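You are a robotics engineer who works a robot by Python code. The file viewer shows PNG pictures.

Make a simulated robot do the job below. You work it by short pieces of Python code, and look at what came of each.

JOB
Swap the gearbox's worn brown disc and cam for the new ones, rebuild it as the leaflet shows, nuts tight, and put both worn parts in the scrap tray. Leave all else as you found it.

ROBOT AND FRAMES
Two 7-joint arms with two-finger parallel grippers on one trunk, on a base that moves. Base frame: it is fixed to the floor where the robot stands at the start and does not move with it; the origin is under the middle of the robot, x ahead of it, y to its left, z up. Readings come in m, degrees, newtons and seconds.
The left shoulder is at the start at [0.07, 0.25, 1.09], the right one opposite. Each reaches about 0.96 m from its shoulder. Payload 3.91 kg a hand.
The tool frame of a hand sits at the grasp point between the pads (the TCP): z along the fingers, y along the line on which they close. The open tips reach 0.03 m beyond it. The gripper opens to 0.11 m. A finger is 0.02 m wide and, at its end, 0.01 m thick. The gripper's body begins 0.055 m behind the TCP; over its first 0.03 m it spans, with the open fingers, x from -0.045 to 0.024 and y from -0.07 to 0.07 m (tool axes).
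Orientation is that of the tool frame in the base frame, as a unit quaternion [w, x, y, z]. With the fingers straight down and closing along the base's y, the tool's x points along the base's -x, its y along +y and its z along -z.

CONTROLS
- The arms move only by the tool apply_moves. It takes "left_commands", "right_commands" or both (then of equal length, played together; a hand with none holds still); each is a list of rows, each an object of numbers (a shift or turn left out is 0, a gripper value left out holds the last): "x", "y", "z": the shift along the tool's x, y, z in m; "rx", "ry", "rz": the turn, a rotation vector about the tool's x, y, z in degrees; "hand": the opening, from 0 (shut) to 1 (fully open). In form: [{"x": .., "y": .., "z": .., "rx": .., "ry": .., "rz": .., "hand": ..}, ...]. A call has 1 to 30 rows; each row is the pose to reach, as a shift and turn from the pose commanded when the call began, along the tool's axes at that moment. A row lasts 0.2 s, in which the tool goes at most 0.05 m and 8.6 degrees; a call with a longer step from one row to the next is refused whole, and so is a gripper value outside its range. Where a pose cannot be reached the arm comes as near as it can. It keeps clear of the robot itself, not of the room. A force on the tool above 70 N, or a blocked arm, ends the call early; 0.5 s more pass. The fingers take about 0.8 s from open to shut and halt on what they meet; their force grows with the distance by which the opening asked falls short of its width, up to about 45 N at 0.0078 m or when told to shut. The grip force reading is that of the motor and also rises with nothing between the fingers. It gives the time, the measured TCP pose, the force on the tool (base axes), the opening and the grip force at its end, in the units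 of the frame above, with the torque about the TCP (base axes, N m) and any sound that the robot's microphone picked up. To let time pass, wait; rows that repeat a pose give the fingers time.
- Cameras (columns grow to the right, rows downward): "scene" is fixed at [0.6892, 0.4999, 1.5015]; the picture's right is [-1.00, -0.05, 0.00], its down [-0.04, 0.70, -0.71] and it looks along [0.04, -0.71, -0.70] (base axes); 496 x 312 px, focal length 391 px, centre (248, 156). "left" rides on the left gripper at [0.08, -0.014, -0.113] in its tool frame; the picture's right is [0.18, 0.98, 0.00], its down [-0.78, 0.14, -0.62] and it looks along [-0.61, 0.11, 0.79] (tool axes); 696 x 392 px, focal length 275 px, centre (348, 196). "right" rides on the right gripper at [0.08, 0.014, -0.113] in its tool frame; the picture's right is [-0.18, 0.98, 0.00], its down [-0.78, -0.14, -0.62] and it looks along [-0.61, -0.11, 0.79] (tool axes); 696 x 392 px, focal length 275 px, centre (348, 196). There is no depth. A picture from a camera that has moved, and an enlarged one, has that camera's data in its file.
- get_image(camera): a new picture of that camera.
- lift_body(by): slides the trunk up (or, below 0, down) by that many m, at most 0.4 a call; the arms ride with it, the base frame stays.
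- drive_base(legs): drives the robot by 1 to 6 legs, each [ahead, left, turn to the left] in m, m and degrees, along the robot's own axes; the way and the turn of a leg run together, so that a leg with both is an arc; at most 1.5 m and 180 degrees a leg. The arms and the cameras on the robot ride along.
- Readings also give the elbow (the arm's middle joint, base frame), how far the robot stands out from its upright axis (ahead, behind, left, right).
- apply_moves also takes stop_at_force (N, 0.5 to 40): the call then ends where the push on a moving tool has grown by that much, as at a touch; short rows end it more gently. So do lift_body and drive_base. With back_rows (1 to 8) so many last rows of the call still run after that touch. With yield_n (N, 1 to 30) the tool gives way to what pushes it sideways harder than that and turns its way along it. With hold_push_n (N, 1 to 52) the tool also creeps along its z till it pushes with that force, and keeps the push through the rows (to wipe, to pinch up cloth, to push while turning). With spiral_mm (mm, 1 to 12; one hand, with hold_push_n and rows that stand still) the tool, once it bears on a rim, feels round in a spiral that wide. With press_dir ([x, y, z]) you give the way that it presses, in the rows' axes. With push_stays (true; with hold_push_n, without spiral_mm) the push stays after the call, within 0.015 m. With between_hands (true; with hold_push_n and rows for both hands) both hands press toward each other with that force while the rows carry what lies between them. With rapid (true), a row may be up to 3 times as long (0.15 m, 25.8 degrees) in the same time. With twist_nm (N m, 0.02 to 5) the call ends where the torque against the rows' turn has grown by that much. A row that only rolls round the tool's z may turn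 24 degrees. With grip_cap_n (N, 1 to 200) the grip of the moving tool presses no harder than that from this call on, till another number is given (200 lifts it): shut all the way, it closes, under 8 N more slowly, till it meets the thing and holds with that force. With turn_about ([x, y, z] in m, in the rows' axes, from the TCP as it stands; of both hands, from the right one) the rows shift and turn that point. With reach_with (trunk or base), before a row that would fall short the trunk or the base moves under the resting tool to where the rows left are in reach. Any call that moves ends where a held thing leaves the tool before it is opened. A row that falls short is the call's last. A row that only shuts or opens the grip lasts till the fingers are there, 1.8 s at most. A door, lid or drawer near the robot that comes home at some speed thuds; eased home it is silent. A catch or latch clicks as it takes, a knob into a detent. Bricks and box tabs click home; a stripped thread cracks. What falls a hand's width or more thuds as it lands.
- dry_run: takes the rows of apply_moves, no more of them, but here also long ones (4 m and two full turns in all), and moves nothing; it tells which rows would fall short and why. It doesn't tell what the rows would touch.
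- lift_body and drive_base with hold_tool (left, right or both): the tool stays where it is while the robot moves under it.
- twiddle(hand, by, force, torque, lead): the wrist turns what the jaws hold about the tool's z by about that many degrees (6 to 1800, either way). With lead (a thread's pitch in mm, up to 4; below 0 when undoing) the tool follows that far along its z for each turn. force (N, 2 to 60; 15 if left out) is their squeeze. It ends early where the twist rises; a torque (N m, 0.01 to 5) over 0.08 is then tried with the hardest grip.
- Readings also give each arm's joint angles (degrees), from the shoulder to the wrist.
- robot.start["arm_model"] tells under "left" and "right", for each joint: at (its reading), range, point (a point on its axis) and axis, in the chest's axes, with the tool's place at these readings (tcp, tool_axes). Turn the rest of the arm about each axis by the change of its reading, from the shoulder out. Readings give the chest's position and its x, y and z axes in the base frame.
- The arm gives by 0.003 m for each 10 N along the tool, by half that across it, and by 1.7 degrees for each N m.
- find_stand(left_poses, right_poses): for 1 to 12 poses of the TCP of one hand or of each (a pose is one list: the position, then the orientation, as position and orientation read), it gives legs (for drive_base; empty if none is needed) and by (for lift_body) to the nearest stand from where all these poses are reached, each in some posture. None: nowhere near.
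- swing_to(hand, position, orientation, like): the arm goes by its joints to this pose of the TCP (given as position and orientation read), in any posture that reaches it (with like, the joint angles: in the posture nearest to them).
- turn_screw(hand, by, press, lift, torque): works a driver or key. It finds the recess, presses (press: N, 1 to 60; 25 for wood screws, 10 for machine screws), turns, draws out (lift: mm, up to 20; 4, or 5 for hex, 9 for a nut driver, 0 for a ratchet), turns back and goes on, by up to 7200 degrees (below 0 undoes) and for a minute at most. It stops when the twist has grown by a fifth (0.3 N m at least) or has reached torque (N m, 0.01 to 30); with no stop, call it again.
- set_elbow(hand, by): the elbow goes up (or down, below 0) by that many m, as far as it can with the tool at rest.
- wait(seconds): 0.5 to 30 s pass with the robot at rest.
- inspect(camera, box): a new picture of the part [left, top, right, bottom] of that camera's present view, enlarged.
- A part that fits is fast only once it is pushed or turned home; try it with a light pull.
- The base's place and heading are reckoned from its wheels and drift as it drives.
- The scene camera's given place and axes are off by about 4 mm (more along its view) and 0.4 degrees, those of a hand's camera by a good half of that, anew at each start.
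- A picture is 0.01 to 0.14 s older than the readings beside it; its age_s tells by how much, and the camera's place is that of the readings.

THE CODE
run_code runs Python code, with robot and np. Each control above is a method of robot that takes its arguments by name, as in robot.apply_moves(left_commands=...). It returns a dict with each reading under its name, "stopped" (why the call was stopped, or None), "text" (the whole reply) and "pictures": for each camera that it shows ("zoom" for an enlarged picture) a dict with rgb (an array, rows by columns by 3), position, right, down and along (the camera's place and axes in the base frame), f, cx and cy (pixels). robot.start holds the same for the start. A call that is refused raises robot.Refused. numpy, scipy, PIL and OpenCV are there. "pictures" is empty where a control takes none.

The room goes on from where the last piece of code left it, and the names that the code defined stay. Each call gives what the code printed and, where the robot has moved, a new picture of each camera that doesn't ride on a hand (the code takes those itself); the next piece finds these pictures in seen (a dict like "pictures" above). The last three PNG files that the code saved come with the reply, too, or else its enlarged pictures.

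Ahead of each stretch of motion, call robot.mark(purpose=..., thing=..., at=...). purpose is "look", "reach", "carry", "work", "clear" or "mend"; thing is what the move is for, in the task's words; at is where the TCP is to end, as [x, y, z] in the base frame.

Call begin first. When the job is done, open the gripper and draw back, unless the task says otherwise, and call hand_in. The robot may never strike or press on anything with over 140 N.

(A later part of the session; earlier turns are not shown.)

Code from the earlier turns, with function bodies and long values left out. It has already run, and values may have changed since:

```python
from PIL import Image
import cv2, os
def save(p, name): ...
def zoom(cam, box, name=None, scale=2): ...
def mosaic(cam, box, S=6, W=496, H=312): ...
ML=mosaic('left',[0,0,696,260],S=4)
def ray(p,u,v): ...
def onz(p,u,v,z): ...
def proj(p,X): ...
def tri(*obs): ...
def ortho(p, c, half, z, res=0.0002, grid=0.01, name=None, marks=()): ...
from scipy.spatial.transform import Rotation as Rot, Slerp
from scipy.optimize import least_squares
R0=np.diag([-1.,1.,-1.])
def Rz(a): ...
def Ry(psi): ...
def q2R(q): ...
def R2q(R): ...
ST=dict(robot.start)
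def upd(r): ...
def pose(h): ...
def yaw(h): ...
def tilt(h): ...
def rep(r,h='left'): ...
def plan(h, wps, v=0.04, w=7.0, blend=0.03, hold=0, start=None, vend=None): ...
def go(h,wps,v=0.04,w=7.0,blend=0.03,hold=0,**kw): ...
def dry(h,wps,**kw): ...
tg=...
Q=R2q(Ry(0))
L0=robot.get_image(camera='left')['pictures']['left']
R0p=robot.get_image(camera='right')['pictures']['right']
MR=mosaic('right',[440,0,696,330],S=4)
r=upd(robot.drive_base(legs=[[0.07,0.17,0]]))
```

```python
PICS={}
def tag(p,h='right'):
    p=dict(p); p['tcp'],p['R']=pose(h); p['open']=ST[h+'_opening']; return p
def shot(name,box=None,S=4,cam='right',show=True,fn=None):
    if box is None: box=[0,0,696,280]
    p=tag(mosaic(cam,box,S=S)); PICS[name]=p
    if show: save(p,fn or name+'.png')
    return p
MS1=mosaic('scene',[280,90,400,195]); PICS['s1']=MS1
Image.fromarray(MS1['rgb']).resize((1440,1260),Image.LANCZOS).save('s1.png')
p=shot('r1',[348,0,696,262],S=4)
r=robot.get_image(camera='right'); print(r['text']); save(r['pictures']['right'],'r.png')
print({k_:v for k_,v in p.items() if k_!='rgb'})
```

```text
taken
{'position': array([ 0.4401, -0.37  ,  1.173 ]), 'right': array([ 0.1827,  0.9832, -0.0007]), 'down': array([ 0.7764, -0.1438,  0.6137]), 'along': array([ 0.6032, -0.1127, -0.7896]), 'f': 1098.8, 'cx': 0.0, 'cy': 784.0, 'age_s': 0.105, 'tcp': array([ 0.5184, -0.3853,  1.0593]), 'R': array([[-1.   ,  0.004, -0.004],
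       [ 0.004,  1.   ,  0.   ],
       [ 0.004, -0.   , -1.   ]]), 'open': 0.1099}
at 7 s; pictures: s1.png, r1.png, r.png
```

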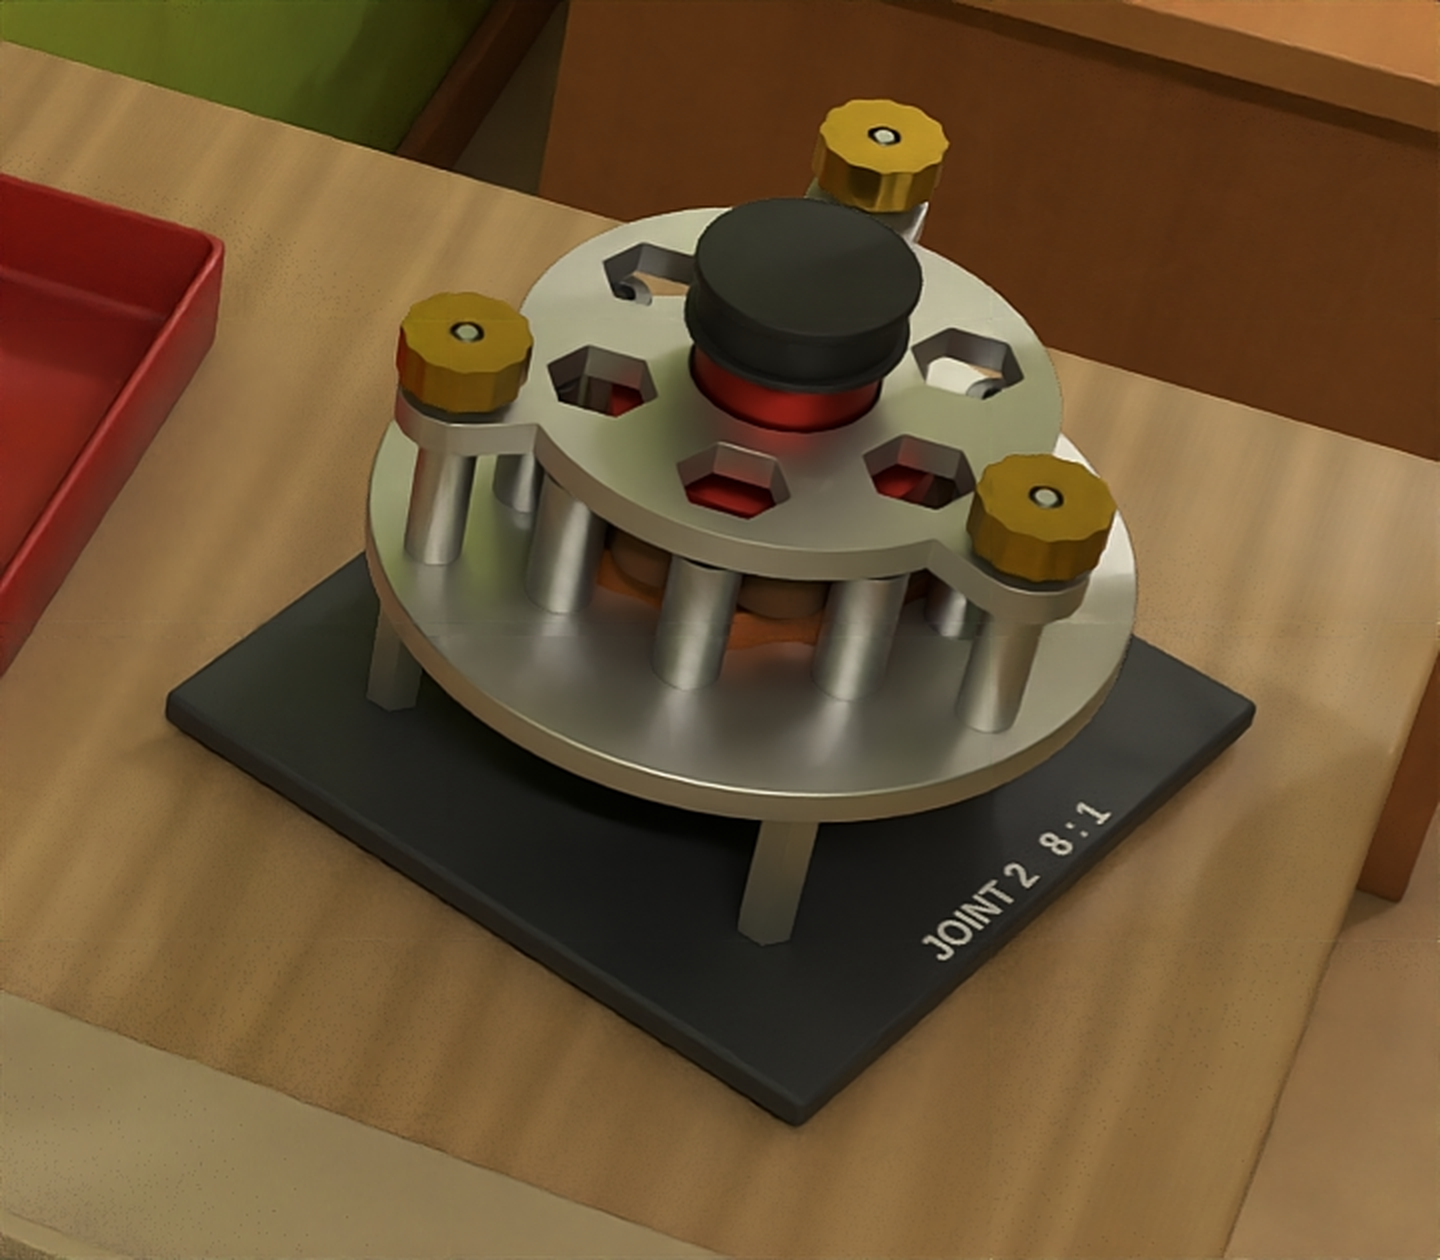

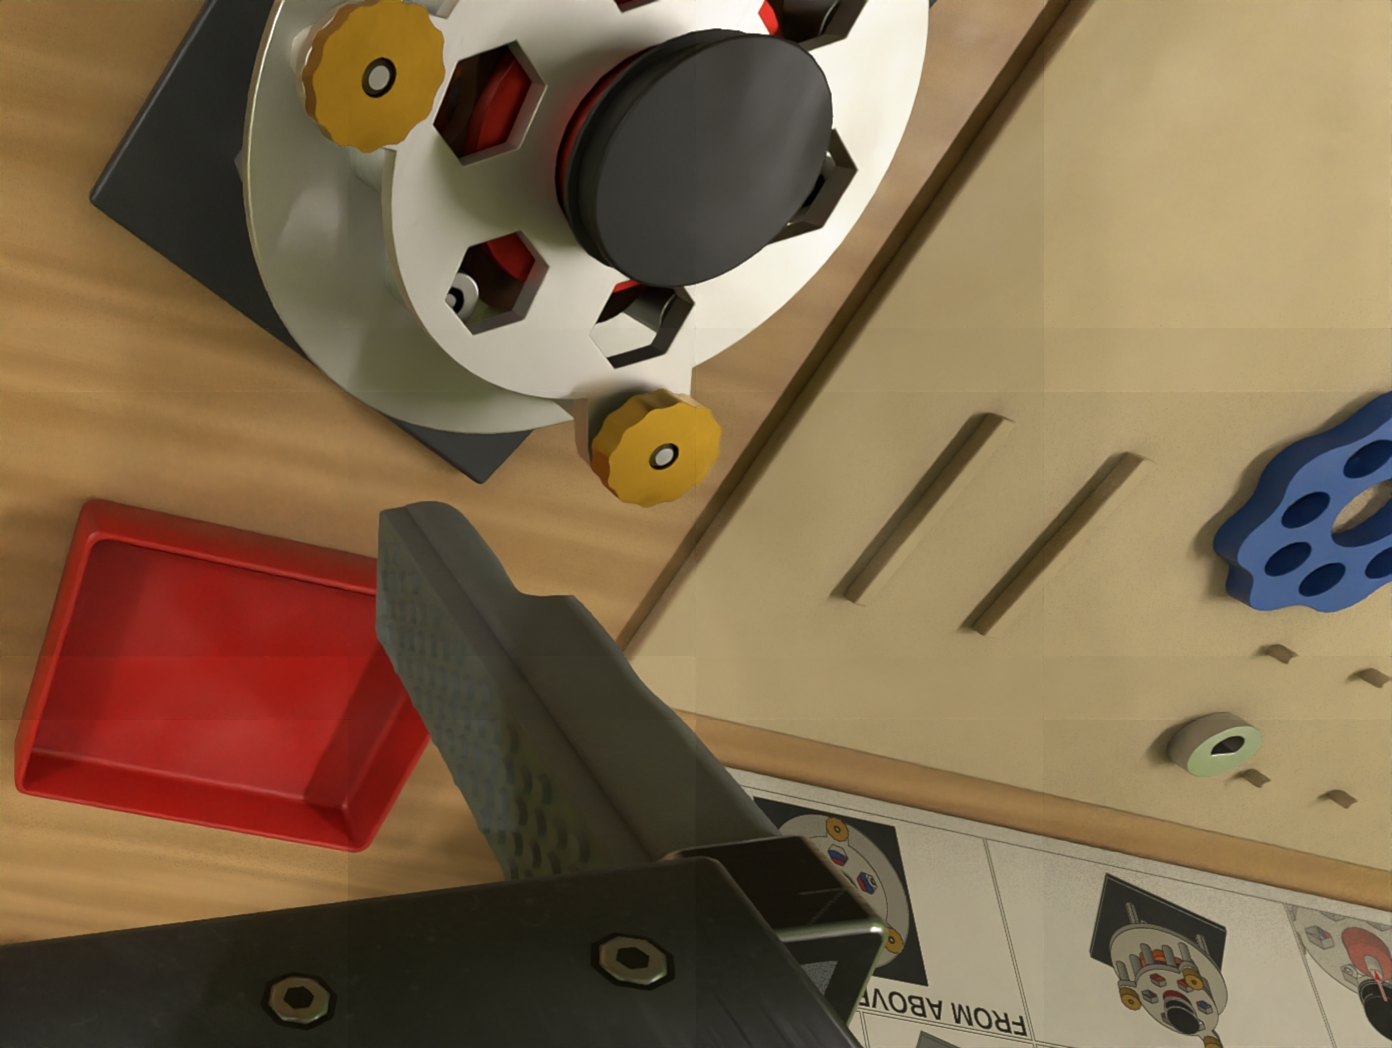

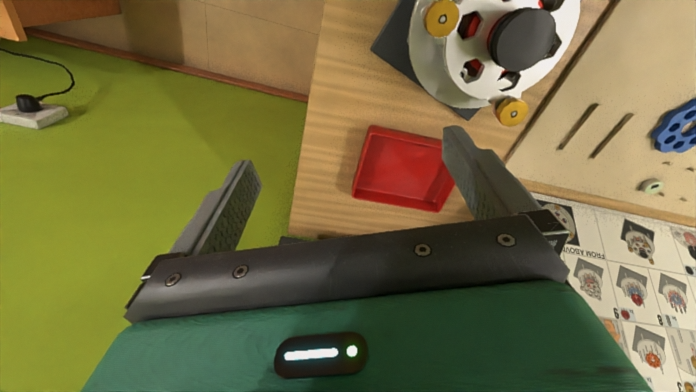

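```python
def camR(p): return np.stack([p['right'],p['down'],p['along']],1)
def mount(p,tcp,R): return R.T@(np.array(p['position'])-tcp), (R.T@camR(p)).T
print(mount(R0p,np.array(robot.start['right_position']),q2R(robot.start['right_orientation'])))
print(mount(p,*pose('right')))
print(mount(L0,np.array(robot.start['left_position']),q2R(robot.start['left_orientation'])))
L1=robot.get_image(camera='left')['pictures']['left']
print(mount(L1,*pose('left')))
rr=robot.get_image(camera='right'); print([k_ for k_ in rr], rr['pictures']['right']['position'])
print(repr(ST['right_position']),repr(ST['right_orientation']))
```

```text
(array([ 0.0798,  0.0149, -0.1144]), array([[-0.1782,  0.9839,  0.0005],
       [-0.7757, -0.1402, -0.6154],
       [-0.6055, -0.11  ,  0.7882]]))
(array([ 0.0788,  0.015 , -0.1134]), array([[-0.1788,  0.9839, -0.    ],
       [-0.7745, -0.1407, -0.6168],
       [-0.6068, -0.1103,  0.7872]]))
(array([ 0.0813, -0.0154, -0.1128]), array([[ 0.1785,  0.984 ,  0.0005],
       [-0.7743,  0.1407, -0.6171],
       [-0.6073,  0.1097,  0.787 ]]))
(array([ 0.0809, -0.0145, -0.1136]), array([[ 0.1791,  0.9838,  0.0001],
       [-0.7762,  0.1414, -0.6145],
       [-0.6046,  0.11  ,  0.789 ]]))
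['stopped', 'text', 'taken', 'pictures'] [ 0.4401 -0.37    1.173 ]
[0.5184, -0.3853, 1.0593] [-0.002, 0.002, 1.0, 0.0]
at 7 s; pictures: none, as the robot has not moved
```

```python
r1=PICS['r1']
print('A',tri((MS1,466/2,331/2),(r1,665,455)),tri((ML,529,594),(r1,665,455)))
print('B',tri((MS1,1045/2,496/2),(ML,626,66)))
print('C',tri((MS1,884/2,135/2),(r1,378,77)))
print('base3',tri((MR,418,405),(r1,92,200)))
print('base2',tri((MR,752,698),(r1,482,482),(ML,768,571)))
for z in (0.912,0.916): print(z,onz(r1,665,455,z),onz(r1,378,77,z),onz(MS1,233,165.5,z),onz(MS1,522.5,248,z),onz(MS1,442,67.5,z))
ortho(r1,(0.495,-0.245),0.05,0.93,res=0.0002,grid=0.01,name='a.png')
ortho(MS1,(0.495,-0.245),0.05,0.93,res=0.0002,grid=0.01,name='b.png');
```

```text
A (array([ 0.5633, -0.2333,  0.9203]), [0.0016641451900515707, 0.0016641451900516254]) (array([ 0.5636, -0.232 ,  0.9144]), [0.003908616400389782, 0.0039086164003895784])
B (array([ 0.4556, -0.1858,  0.9207]), [0.0016823098158074213, 0.0016823098158074109])
C (array([ 0.4733, -0.3017,  0.9209]), [0.0023296048477421797, 0.0023296048477423003])
base3 (array([ 0.5082, -0.3539,  0.7972]), [0.001329585565313129, 0.0013295855653130567])
base2 (array([ 0.6147, -0.2361,  0.8085]), [0.0012532895414968052, 0.004020766501820144, 0.00471248962044245])
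0.912 [ 0.5691 -0.2292  0.912 ] [ 0.4768 -0.2999  0.912 ] [ 0.5601 -0.2426  0.912 ] [ 0.4529 -0.1981  0.912 ] [ 0.4678 -0.3131  0.912 ]
0.916 [ 0.5671 -0.2313  0.916 ] [ 0.4762 -0.301   0.916 ] [ 0.561  -0.2376  0.916 ] [ 0.4545 -0.1934  0.916 ] [ 0.4693 -0.3076  0.916 ]
at 7 s; pictures: a.png, b.png
```

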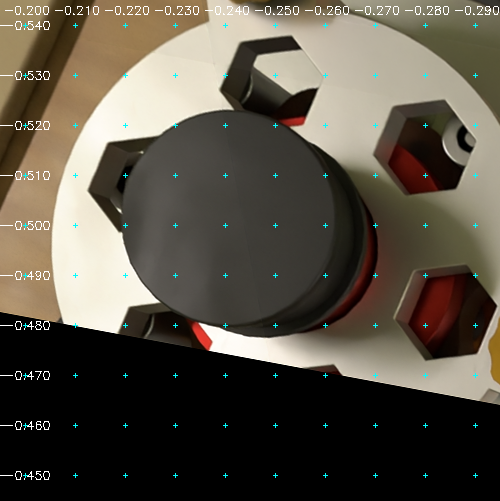

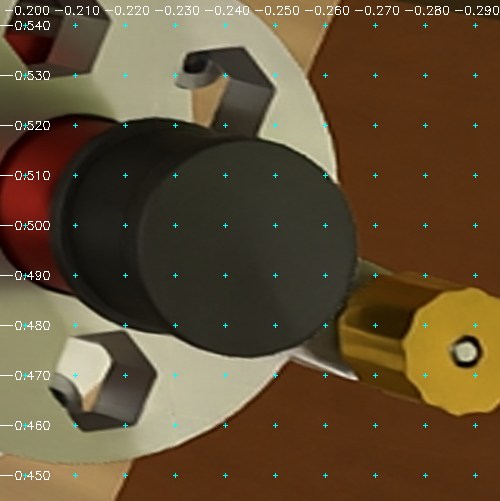

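```python
CMD={}
def setcmd(h): CMD[h]=pose(h)
CMD['right']=(np.array([0.5190,-0.3848,1.0592]),Ry(-0.05))
def apply_row(start,row):
    p0,Rs=start
    return p0+Rs@np.array([row.get('x',0),row.get('y',0),row.get('z',0)]), Rs@Rot.from_rotvec([row.get('rx',0),row.get('ry',0),row.get('rz',0)],degrees=True).as_matrix()
LOG=[]
def go(h,wps,v=0.04,w=7.0,blend=0.03,hold=0,**kw):
    if h not in CMD: setcmd(h)
    rows=plan(h,wps,v,w,blend,hold,start=CMD[h])
    assert len(rows)<=30,len(rows)
    r=upd(robot.apply_moves(**{h+'_commands':rows},**kw)); rep(r,h)
    CMD[h]=apply_row(CMD[h],rows[-1])
    e=pose(h)[0]-CMD[h][0]; er=Rot.from_matrix(pose(h)[1]@CMD[h][1].T).as_rotvec(degrees=True)
    print('    meas-cmd mm',(e*1000).round(1),'deg',er.round(2))
    LOG.append((r.get('t'),CMD[h],pose(h)))
    if r.get('stopped') or any(k_ in kw for k_ in('hold_push_n','yield_n')): CMD[h]=(pose(h)[0],CMD[h][1]); print('    (cmd reset)')
    return r
def tag(p,h='right'):
    p=dict(p); p['tcp'],p['R']=pose(h); p['open']=ST[h+'_opening']; p['cmd']=CMD.get(h); return p
robot.mark(purpose='reach',thing='black cap of the gearbox',at=[0.499,-0.243,0.947])
go('right',[((0.499,-0.243,0.995),0,0.07)])
p=shot('r2',[170,0,530,270],S=4)
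MS2=mosaic('scene',[290,80,395,170]); PICS['s2']=tag(MS2); Image.fromarray(MS2['rgb']).resize((1260,1080),Image.LANCZOS).save('s2.png')
```

```text
t 9.1 stop None | p [ 0.4964 -0.2443  0.9951] yaw -0.23 tilt [ 0.34 -0.  ] F [0.1, 0.5, 0.0] T [0.04, 0.01, -0.01] open 0.07 gf 0.1
    right joints allow a turn about the tool's z of: [130.0, -210.0]
    meas-cmd mm [-2.6 -1.3  0.1] deg [ 0.    0.34 -0.23]
at 9 s; pictures: scene, r2.png, s2.png
```

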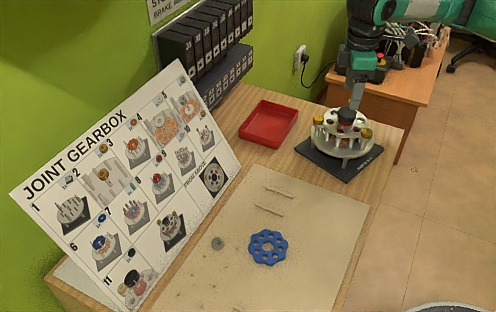

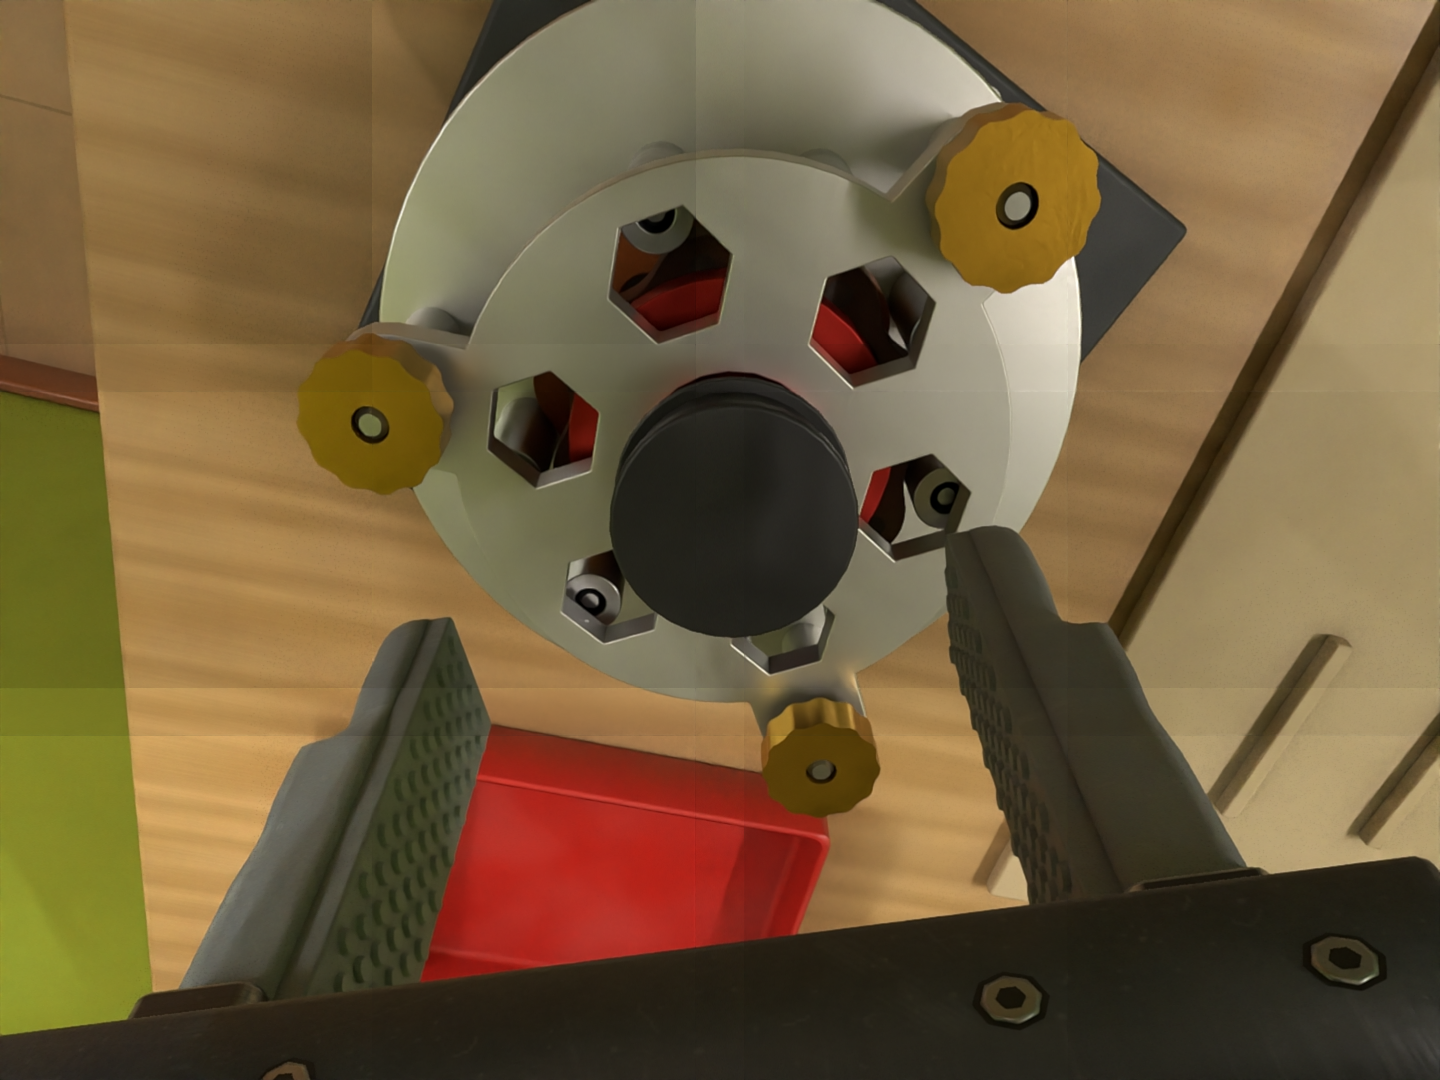

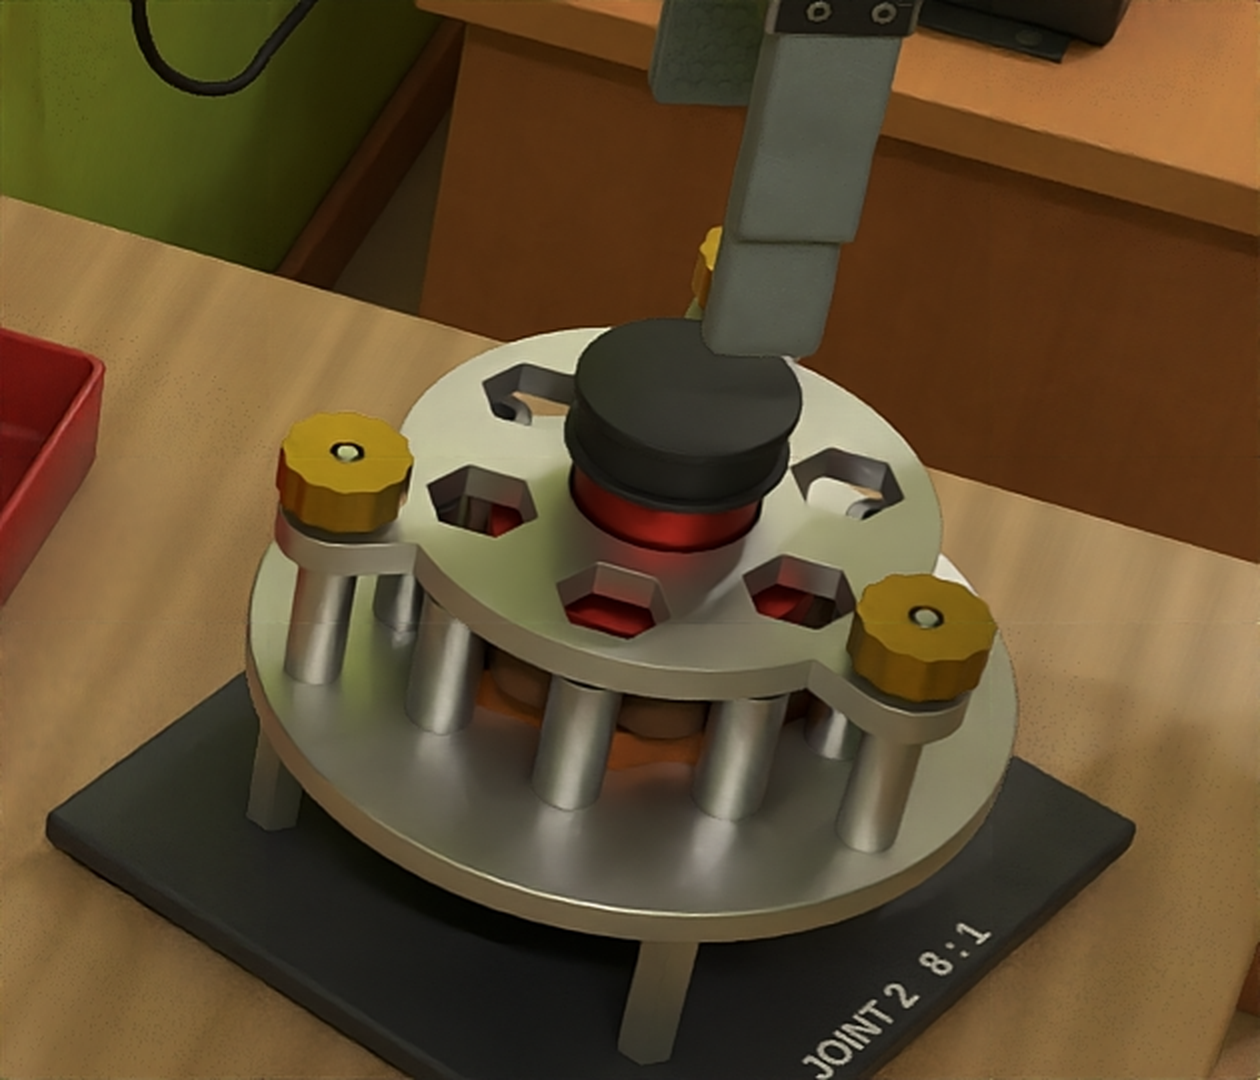

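```python
# nominal mount of right camera (tool frame)
Mn=np.array([[-0.1785,0.9839,0.0],[-0.7753,-0.1407,-0.6157],[-0.6058,-0.1099,0.7880]]).T
U,_,Vt=np.linalg.svd(Mn); Mn=U@Vt; mn=np.array([0.080,0.0145,-0.1134])
def toolcam(p,m=None,M=None):
    m=mn if m is None else m; M=Mn if M is None else M
    d=dict(p); d['position']=m; d['right'],d['down'],d['along']=M.T; return d
r2=PICS['r2']
print(mount(r2,r2['tcp'],r2['R']))
tc=toolcam(r2)
for sy in(-1,1):
    for sx in (1,-1): print(sx,sy,proj(tc,[sx*0.01,sy*0.035,0.03]))
def crop(p,box,s,name,pts=(),grid=0):
    x0,y0,x1,y1=box
    im=cv2.resize(np.ascontiguousarray(p['rgb'][y0:y1,x0:x1]).astype(np.uint8),None,fx=s,fy=s,interpolation=cv2.INTER_CUBIC)
    if grid:
        for gx in range((x0//grid+1)*grid,x1,grid):
            cv2.putText(im,str(gx),(int((gx-x0+.5)*s)-12,12),0,0.4,(255,255,255),1)
            for gy in range((y0//grid+1)*grid,y1,grid): cv2.drawMarker(im,(int((gx-x0+.5)*s),int((gy-y0+.5)*s)),(0,255,255),cv2.MARKER_CROSS,5,1)
        for gy in range((y0//grid+1)*grid,y1,grid): cv2.putText(im,str(gy),(2,int((gy-y0+.5)*s)+4),0,0.4,(255,255,255),1)
    for q in pts:
        cv2.circle(im,(int(round(((q[0]-x0+.5)*s-.5)*16)),int(round(((q[1]-y0+.5)*s-.5)*16))),20,(255,0,255),-1,cv2.LINE_AA,4)
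    if name: Image.fromarray(im).save(name)
    return im
pts=[proj(tc,[sx*0.01,sy*0.035,zz]) for sx in(-1,1) for sy in(-1,1) for zz in np.arange(0.03,-0.03,-0.005)]
crop(r2,(280,480,1180,1000),2,'a.png',pts,grid=50);
```

```text
(array([ 0.0788,  0.0146, -0.1115]), array([[-0.1779,  0.984 , -0.0017],
       [-0.7756, -0.1412, -0.6153],
       [-0.6056, -0.1082,  0.7884]]))
1 -1 [464.6291 599.179 ]
-1 -1 [504.6407 710.6375]
1 1 [946.3603 519.2407]
-1 1 [952.9174 641.7481]
at 9 s; pictures: a.png
```

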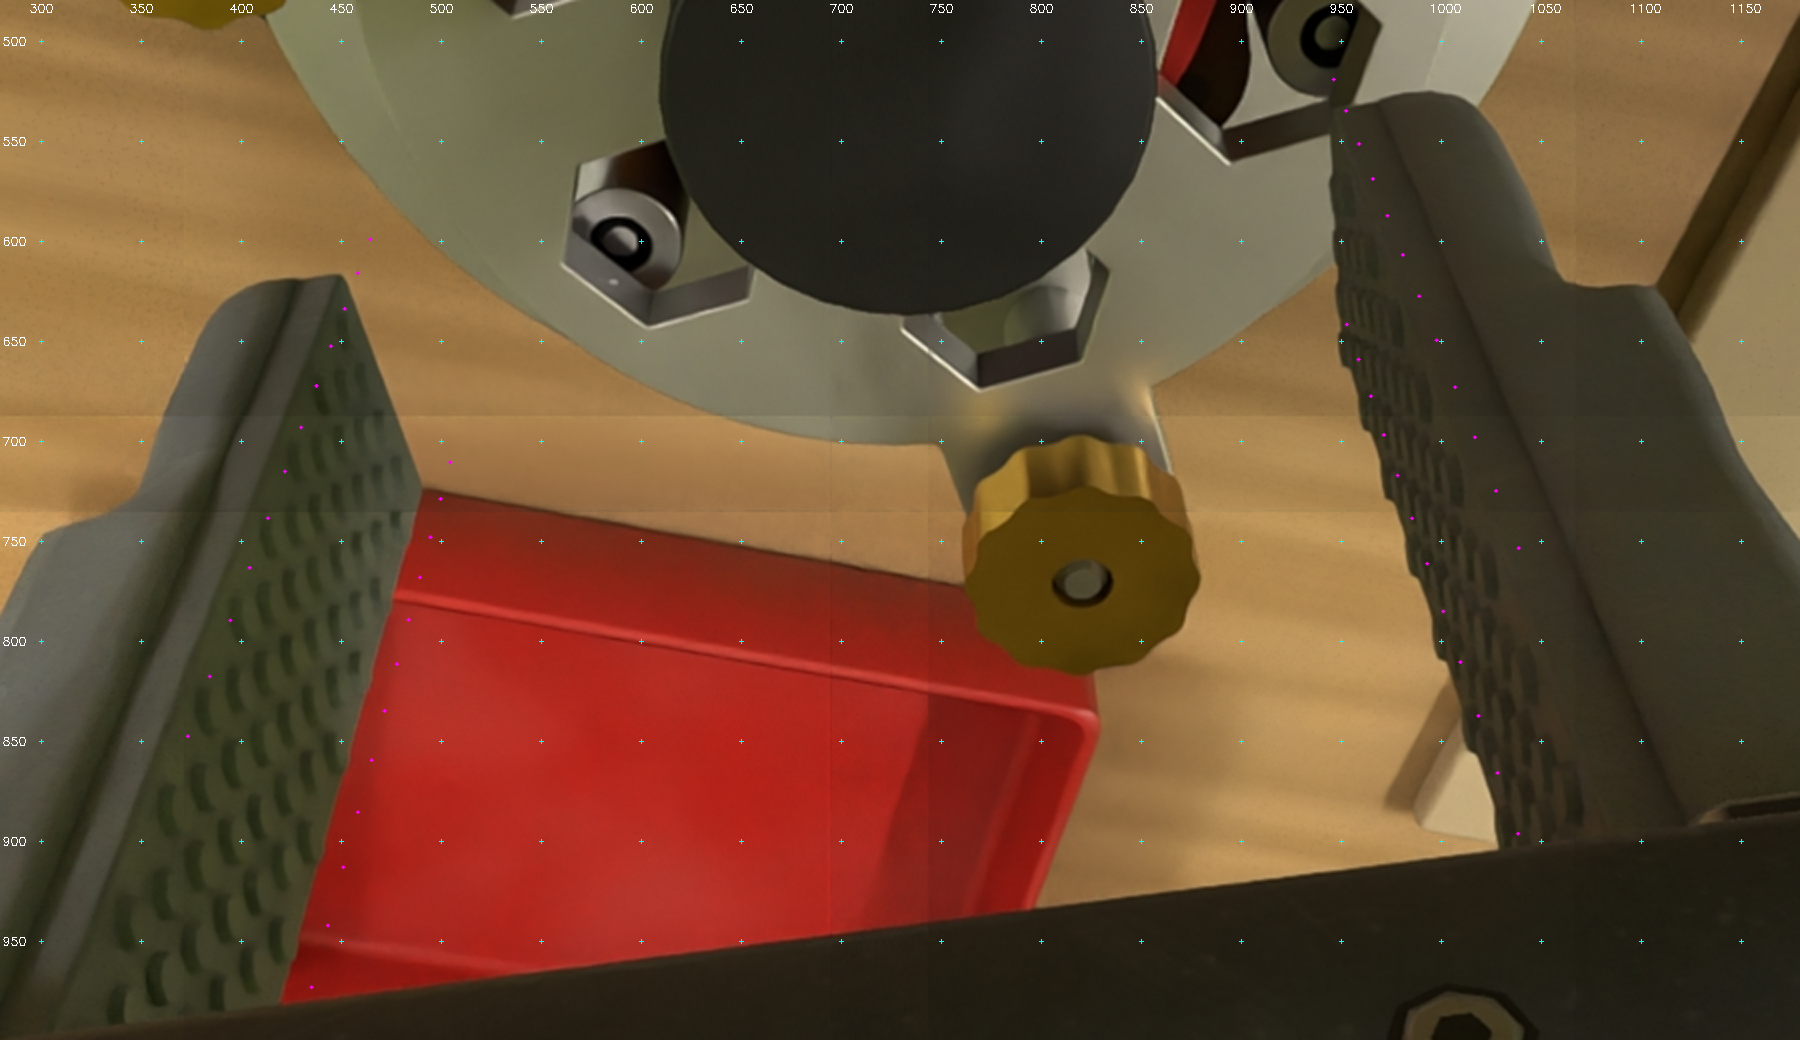

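```python
def setpose(p,pos,Rc):
    d=dict(p); d['position']=pos; d['right'],d['down'],d['along']=Rc.T; return d
def rv(v): return Rot.from_rotvec(v).as_matrix()
def pol(r,a): a=np.radians(a); return np.array([r*np.cos(a),r*np.sin(a),0*r*a]).T
def toolmeas(p):
    # mean of the two readings of the tool pose
    Rc=camR(p); U,_,Vt=np.linalg.svd(Rc@Mn.T); R1=U@Vt; t1=np.array(p['position'])-R1@mn
    Rm=Rot.from_matrix([R1,p['R']]).mean().as_matrix(); return (t1+p['tcp'])/2,Rm
HEX={
'r2':[(683,206),(732,255),(720,324),(659,345),(609,298),(619,228),(892,256),(935,297),(914,368),(853,390),(809,350),(829,277),(932,454),(971,490),(896,562),(873,470),(833,614),(820,660),(770,675),(731,645),(570,562),(561,611),(604,643),(655,629),(551,371),(599,414),(592,471),(537,489),(488,448),(492,388)],
'r1':[(516,41),(546,90),(525,147),(466,165),(433,118),(457,59),(523,231),(549,267),(526,317),(474,335),(445,301),(469,250),(694,302),(667,351),(614,368),(589,338),(834,129),(857,169),(828,224)],
's1':[(a/2-.25,b/2-.25) for a,b in [(548,372),(590,344),(644,353),(657,390),(614,419),(560,409),(677,464),(715,441),(772,456),(790,495),(752,519),(694,504),(864,459),(903,433),(958,448),(935,511),(880,496),(912,350),(952,327),(1007,340),(1024,376),(984,402),(930,388),(602,262),(643,242),(614,297)]],
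'ml':[(584,303),(644,306),(692,359),(683,408),(620,406),(574,353),(499,78),(493,147),(549,207),(613,210),(462,391),(456,436),(500,484),(560,486),(566,438),(520,393),(311,79),(385,82),(119,55),(121,119)]}
STUD={'r2':{0:(821,770),1:(1017,205),2:(370,424)},'r1':{0:(665,455),2:(378,77)},'s1':{0:(232.75,165.25),1:(522.25,247.75),2:(441.75,67.25)},'ml':{0:(529,594),1:(626,66)}}
PICS['ml']=ML
FING={'r2':[((1,-1),(452,617)),((-1,-1),(491,724)),((1,1),(945,534)),((-1,1),(949,660))],'r1':[((1,1),(379,512)),((-1,1),(376,637))]}
def hexpts(g):
    c=np.array([g[0],g[1],g[2]]); out=[]
    for k_ in range(6):
        for j in range(6): out.append(c+pol(g[4],g[3]+60*k_)+pol(g[5],g[3]+g[6]+60*j))
    return np.array(out)
def studpts(g): return np.array([np.array([g[0],g[1],g[7]])+pol(g[8],g[3]+g[9]+120*k_) for k_ in range(3)])
g0=np.array([0.499,-0.243,0.903,8,0.038,0.0115,30,0.918,0.066,0])
views=['r1','r2','s1','ml']
def cam_of(n,x):
    i=views.index(n); d=x[18+6*i:24+6*i]; p=PICS[n]
    if n[0]=='r':
        t,R=toolmeas(p); t=t+d[:3]; R=rv(d[3:])@R
        return setpose(p,t+R@(mn+x[10:13]),R@rv(x[13:16])@Mn)
    return setpose(p,np.array(p['position'])+d[:3],rv(d[3:])@camR(p))
ASSOC={}
def res(x,usehex=True):
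    g=x[:10]; out=[]
    for i,n in enumerate(views):
        c=cam_of(n,x); d=x[18+6*i:24+6*i]
        for k_,q in STUD[n].items(): out+=list((proj(c,studpts(g)[k_])-q)/1.0)
        if usehex: out+=list(((proj(c,hexpts(g)[ASSOC[n]])-np.array(HEX[n]))/1.2).ravel())
        sp,sr=(0.0005,0.0015) if n[0]=='r' else (0.008,0.009)
        out+=list(d[:3]/sp)+list(d[3:]/sr)
        if n in FING:
            tc=toolcam(PICS[n],mn+x[10:13],rv(x[13:16])@Mn)
            for (sx,sy),q in FING[n]: out+=list((proj(tc,[sx*x[17],sy*PICS[n]['open']/2,x[16]])-q)/2.0)
    out+=list(x[10:13]/0.002)+list(x[13:16]/0.004)+[(x[16]-0.028)/0.003,(x[17]-0.01)/0.001]
    out+=list((g-g0)/np.array([1,1,.01,30,.01,.005,30,.01,.01,1]))
    return np.array(out)
x0=np.r_[g0,np.zeros(6),0.028,0.01,np.zeros(24)]
s=least_squares(res,x0,kwargs=dict(usehex=False),x_scale='jac'); x=s.x; print(x[:18])
x[2]=x[7]-0.016
for it in range(3):
    for n in views:
        uv=proj(cam_of(n,x),hexpts(x[:10])); ASSOC[n]=[int(np.argmin(np.linalg.norm(uv-q,axis=1))) for q in HEX[n]]
    s=least_squares(res,x,x_scale='jac',loss='soft_l1'); x=s.x
    print(s.cost,len(s.fun),np.abs(s.fun).max())
sd=np.sqrt(np.diag(np.linalg.inv(s.jac.T@s.jac)))
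print(x[:18]); print(sd[:18]); print(x[18:].reshape(-1,6))
crop(r2,(280,100,1180,850),1.5,'a.png',list(proj(cam_of('r2',x),hexpts(x[:10]))));
```

```text
[ 0.4999 -0.2395  0.903   7.5455  0.038   0.0115 30.      0.9144  0.066  -0.0005 -0.0001  0.0013  0.0006  0.0025  0.0012 -0.003   0.0263  0.0098]
104.48108787030444 264 5.539728739314759
104.48108787029948 264 5.5397283154169
104.48108787029547 264 5.539728171760696
[ 0.4998 -0.2394  0.9008  7.4587  0.0369  0.0116 30.4867  0.9147  0.0659  0.0929 -0.0004  0.0012  0.0004  0.0019  0.0028 -0.0033  0.0263  0.0098]
[0.0007 0.0005 0.0021 0.1839 0.0002 0.0001 0.2151 0.002  0.0003 0.0904 0.0005 0.0005 0.0017 0.0026 0.0029 0.003  0.0017 0.0002]
[[-0.0004 -0.0002 -0.0003 -0.0005  0.0006 -0.0003]
 [ 0.0004  0.0002  0.0003  0.0001 -0.0003  0.0007]
 [ 0.0007  0.0001 -0.0049  0.0009 -0.0024  0.0015]
 [ 0.0027  0.0032  0.0037 -0.0028 -0.0005  0.004 ]]
at 9 s; pictures: a.png
```

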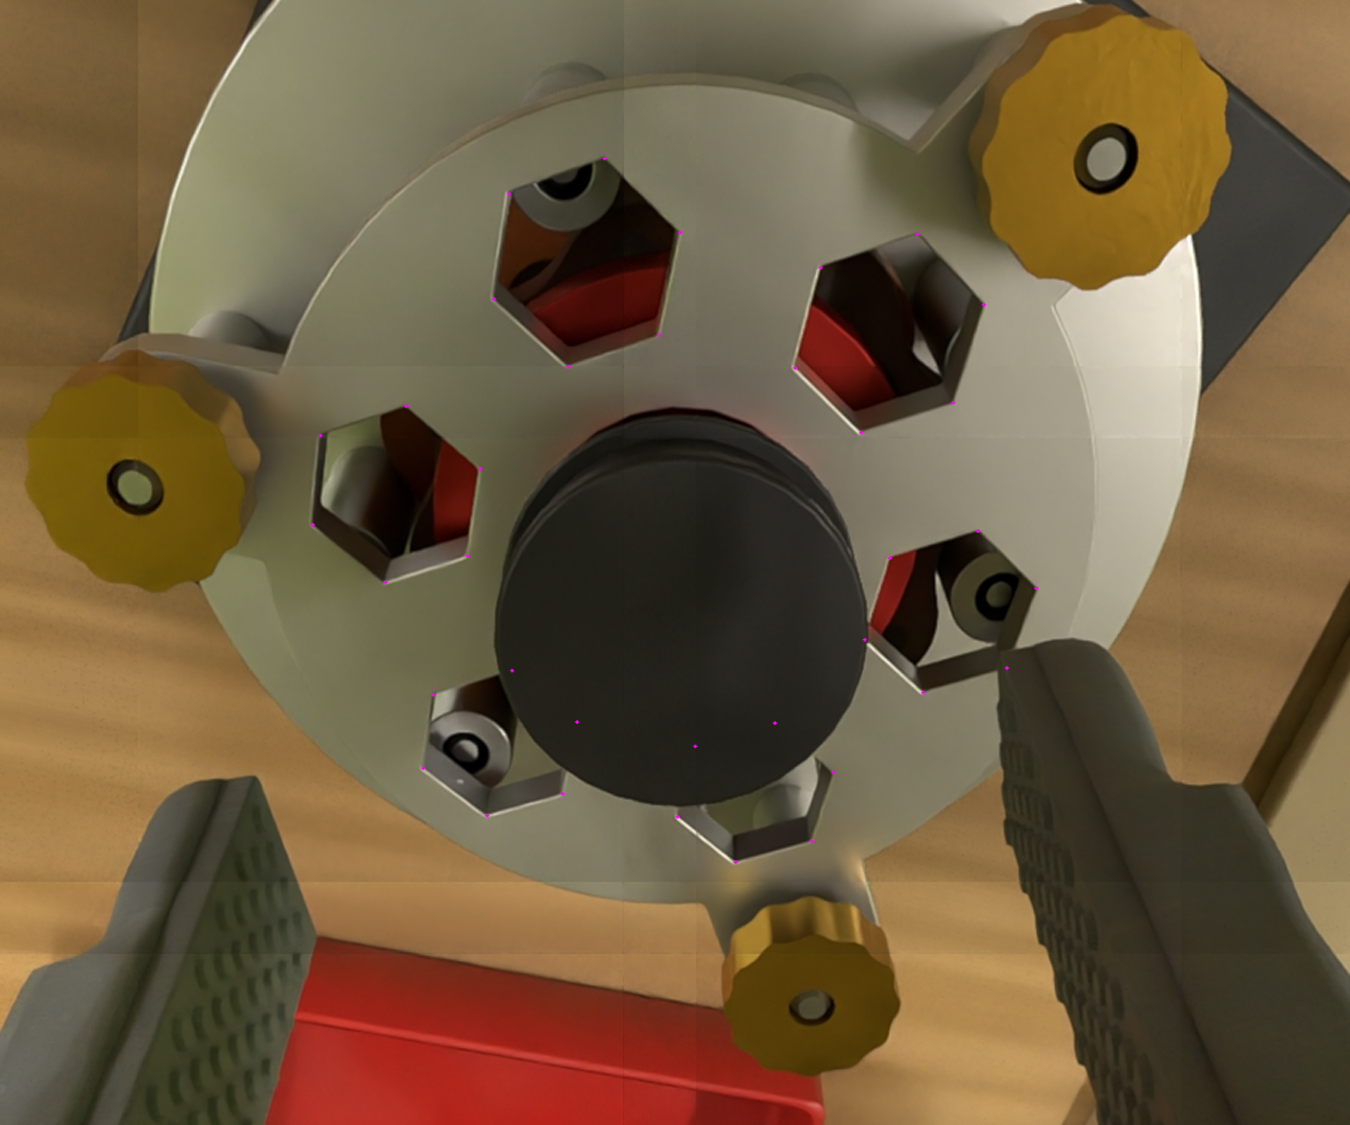

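```python
for n in views:
    e=proj(cam_of(n,x),hexpts(x[:10])[ASSOC[n]])-np.array(HEX[n]); print(n,np.sqrt((e**2).mean()),np.abs(e).max(),[ (proj(cam_of(n,x),studpts(x[:10])[k_])-q).round(1) for k_,q in STUD[n].items()])
G=x[:10].copy(); MT=mn+x[10:13]; MRot=rv(x[13:16])@Mn; TIP=x[16]
from scipy.ndimage import map_coordinates, gaussian_filter
def circ(c,r,a): return np.array(c)+pol(r*np.ones_like(a,dtype=float),a)
def edges(p,P,P2,w=5,sig=1.0,thr=2.0,sign=0):
    # P: 3D samples, P2: slightly shifted along the curve; returns measured pixel, normal, ok
    if '_sm' not in p or p.get('_sig')!=sig: p['_sm']=gaussian_filter(p['rgb'].astype(np.float32),(sig,sig,0)); p['_sig']=sig
    im=p['_sm']; u=proj(p,P); t=proj(p,P2)-u; t/=np.linalg.norm(t,axis=1)[:,None]; nrm=np.stack([t[:,1],-t[:,0]],1)
    s=np.arange(-w,w+.01,0.25); pr=0
    for off in(-1.5,0,1.5):
        xy=u[:,None]+nrm[:,None]*s[None,:,None]+t[:,None]*off
        pr=pr+np.stack([map_coordinates(im[...,c],[xy[...,1],xy[...,0]],order=1,mode='nearest') for c in range(3)],-1)/3
    gr=np.gradient(pr,0.25,axis=1); g=np.linalg.norm(gr,axis=2)
    if sign: g=g*(np.sign(gr.sum(2))==sign)
    g=gaussian_filter(g,(0,2)); i=g.argmax(1); H_,W_=im.shape[:2]
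    ok=(g.max(1)>thr)&(i>1)&(i<len(s)-2)&(u[:,0]>w)&(u[:,0]<W_-w)&(u[:,1]>w)&(u[:,1]<H_-w)
    return u+nrm*s[i][:,None],nrm,ok
def fitcirc(cams,c,r,rng=None,ws=(8,4,3),fix=(),thr=2.0,verbose=True):
    y=np.r_[c,r].astype(float); free=[i for i in range(4) if 'xyzr'[i] not in fix]
    for w in ws:
        D=[]
        for j,p in enumerate(cams):
            rg=(0,360) if rng is None else rng[j]
            a=np.concatenate([np.arange(rg[i],rg[i+1],3.0) for i in range(0,len(rg),2)])
            q,nn,ok=edges(p,circ(y[:3],y[3],a),circ(y[:3],y[3],a+0.5),w,thr=thr); D.append((p,a[ok],q[ok],nn[ok]))
        def f(v):
            yy=y.copy(); yy[free]=v
            return np.concatenate([((proj(p,circ(yy[:3],yy[3],a))-q)*nn).sum(1) for p,a,q,nn in D])
        s=least_squares(f,y[free],loss='cauchy',f_scale=0.7,x_scale=0.001); y[free]=s.x
    if verbose: print('circle',y.round(5),'n',len(s.fun),'med px %.2f'%np.median(np.abs(s.fun)))
    return y
C={n:cam_of(n,x) for n in views}
best=None
for z in np.arange(0.922,0.936,0.002):
    y=fitcirc([C['r2'],C['s1'],C['r1'],C['ml']],(G[0],G[1],z),0.0215,ws=(4,3))
```

```text
r1 2.2100149618677656 6.647673806112834 [array([-0.1,  0.5]), array([0.7, 0.6])]
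r2 1.3883979475062846 5.736232475159568 [array([0.5, 1.4]), array([0.1, 0.5]), array([0.4, 0.7])]
s1 1.3909636201089532 3.528501887778532 [array([0.6, 1.1]), array([0.4, 0.6]), array([0. , 0.4])]
ml 1.7492382608641435 4.865792555156077 [array([0.5, 0.3]), array([0.7, 0.5])]
circle [ 0.4999 -0.2394  0.9228  0.0218] n 114 med px 1.11
circle [ 0.4998 -0.2395  0.9251  0.0219] n 167 med px 0.53
circle [ 0.4998 -0.2395  0.9275  0.0217] n 393 med px 0.45
circle [ 0.4998 -0.2394  0.9276  0.0216] n 420 med px 0.48
circle [ 0.4999 -0.2394  0.928   0.0215] n 266 med px 0.50
circle [ 0.4995 -0.2394  0.9311  0.0216] n 114 med px 0.91
circle [ 0.4995 -0.2395  0.9334  0.0216] n 71 med px 1.10
circle [ 0.4997 -0.2392  0.9363  0.0216] n 68 med px 1.00
at 9 s; pictures: none, as the robot has not moved
```

```python
def tool_from_cam(c):
    R=camR(c)@MRot.T; return np.array(c['position'])-R@MT,R
t,R=tool_from_cam(C['r2']); print(t,Rot.from_matrix(R@R0.T).as_rotvec(degrees=True))
CMD['right']=(t,R)
GC=G[:2].copy()
go('right',[((GC[0],GC[1],0.965),0,0.06),((GC[0],GC[1],0.9405),0,0.056)],v=0.025)
p=shot('r3',[120,0,580,290],S=4)
```

```text
[ 0.4973 -0.244   0.9945] [ 0.0546  0.3376 -0.1729]
t 10.3 stop None | p [ 0.499  -0.2403  0.941 ] yaw -0.11 tilt [-0.   -0.11] F [0.0, 1.2, -0.2] T [0.02, 0.02, 0.02] open 0.0567 gf 0.0
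    right joints allow a turn about the tool's z of: [130.0, -210.0]
    meas-cmd mm [-0.8 -0.9  0.5] deg [ 0.11  0.   -0.11]
at 10 s; pictures: scene, r3.png
```

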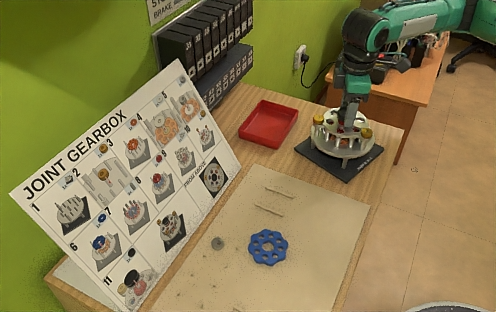

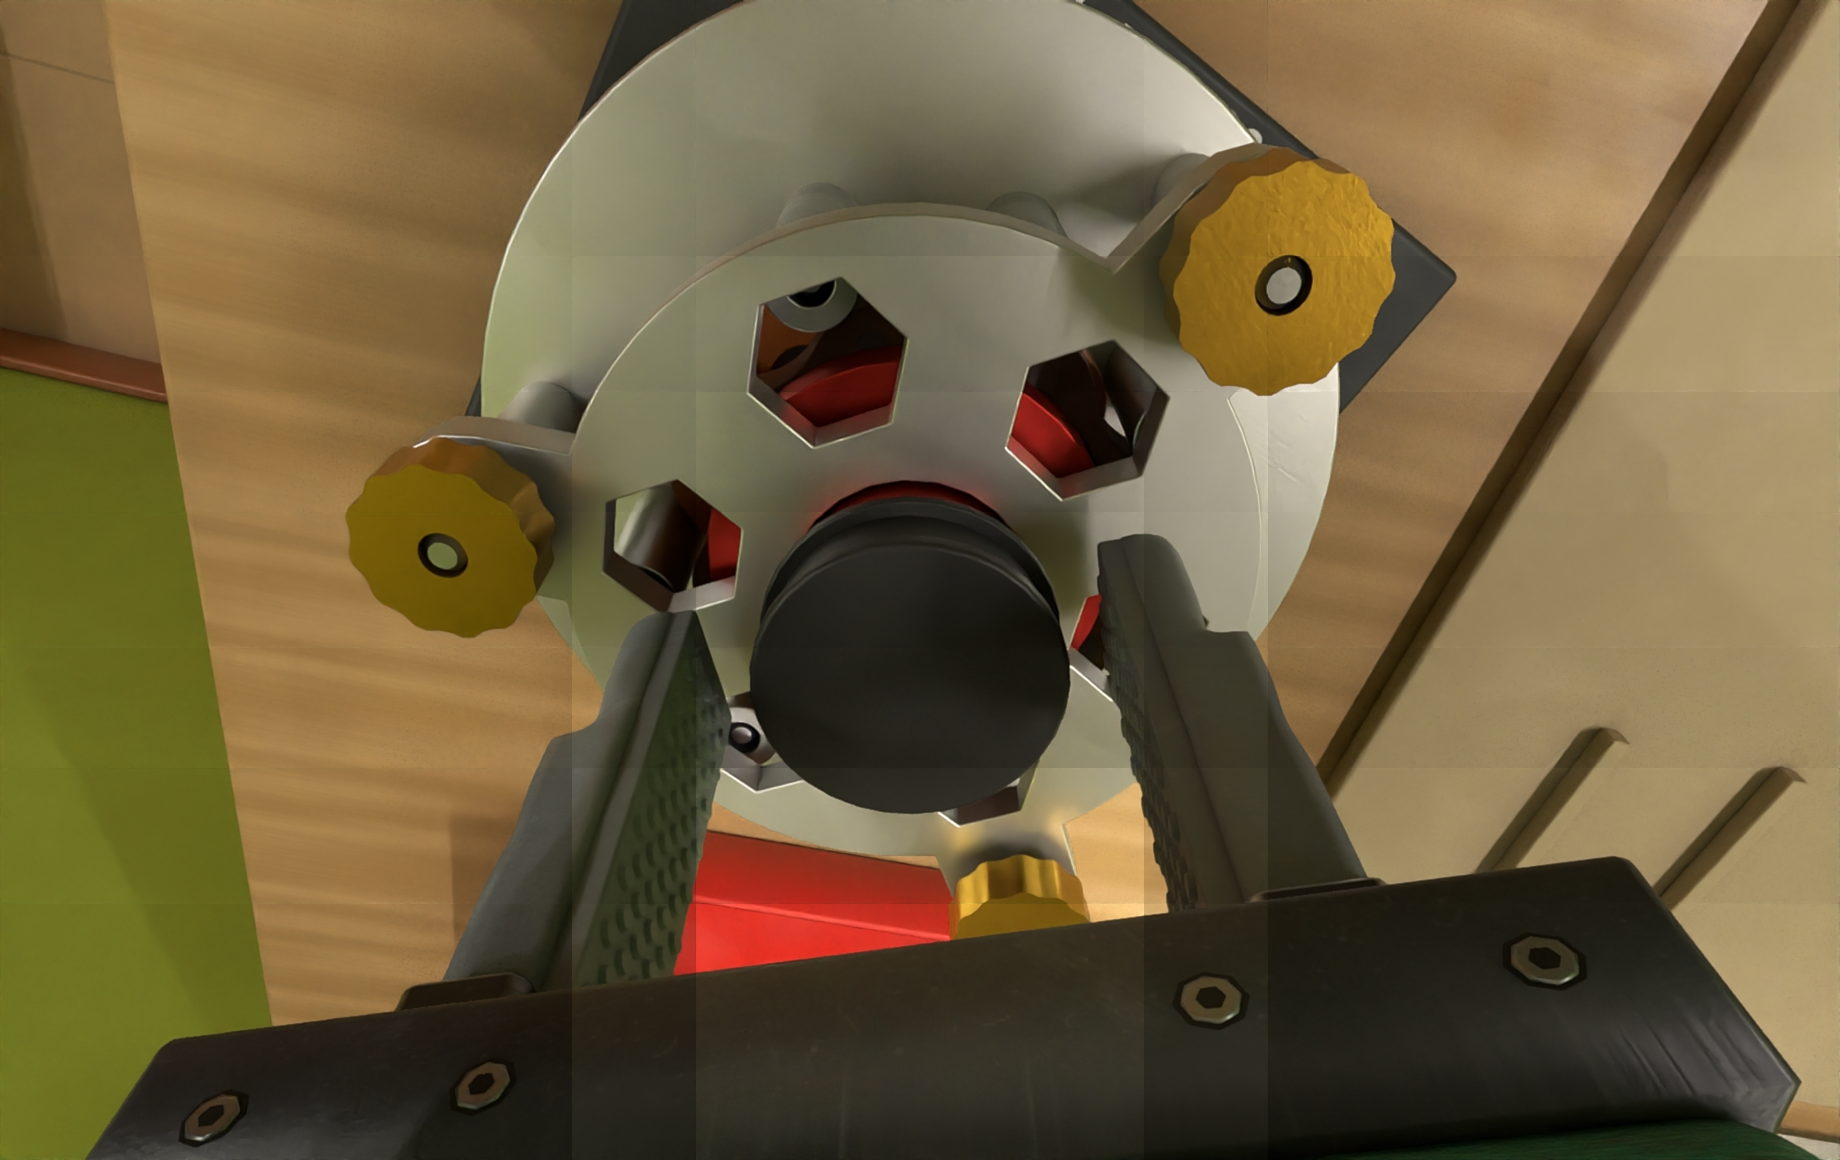

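```python
for z in (0.852,0.856,0.860):
    y=fitcirc([C['r2'],C['s1'],C['r1'],C['ml']],(G[0],G[1],z),0.078,rng=[(80,230),(0,180),(250,340),(30,130)],ws=(6,4,3))
yc=fitcirc([C['r2'],C['s1'],C['r1'],C['ml']],(G[0],G[1],0.901),0.054,ws=(6,4,3))
for k_ in range(3):
    sp=studpts(G)[k_]
    fitcirc([C[n] for n in views if k_ in STUD[n]],sp,0.003,ws=(3,2))
ortho(C['r2'],GC,0.09,0.9147,res=0.00015,grid=0.01,name='a.png');
```

```text
circle [ 0.4998 -0.2397  0.8514  0.078 ] n 132 med px 0.23
circle [ 0.4999 -0.2397  0.8582  0.0778] n 147 med px 0.26
circle [ 0.4999 -0.2397  0.8582  0.0778] n 148 med px 0.28
circle [ 0.4998 -0.2396  0.9007  0.0538] n 305 med px 0.26
circle [ 0.5652 -0.231   0.9147  0.0033] n 441 med px 0.24
circle [ 0.4596 -0.1872  0.9148  0.0033] n 308 med px 0.24
circle [ 0.4745 -0.3004  0.9148  0.0033] n 322 med px 0.09
at 10 s; pictures: a.png
```

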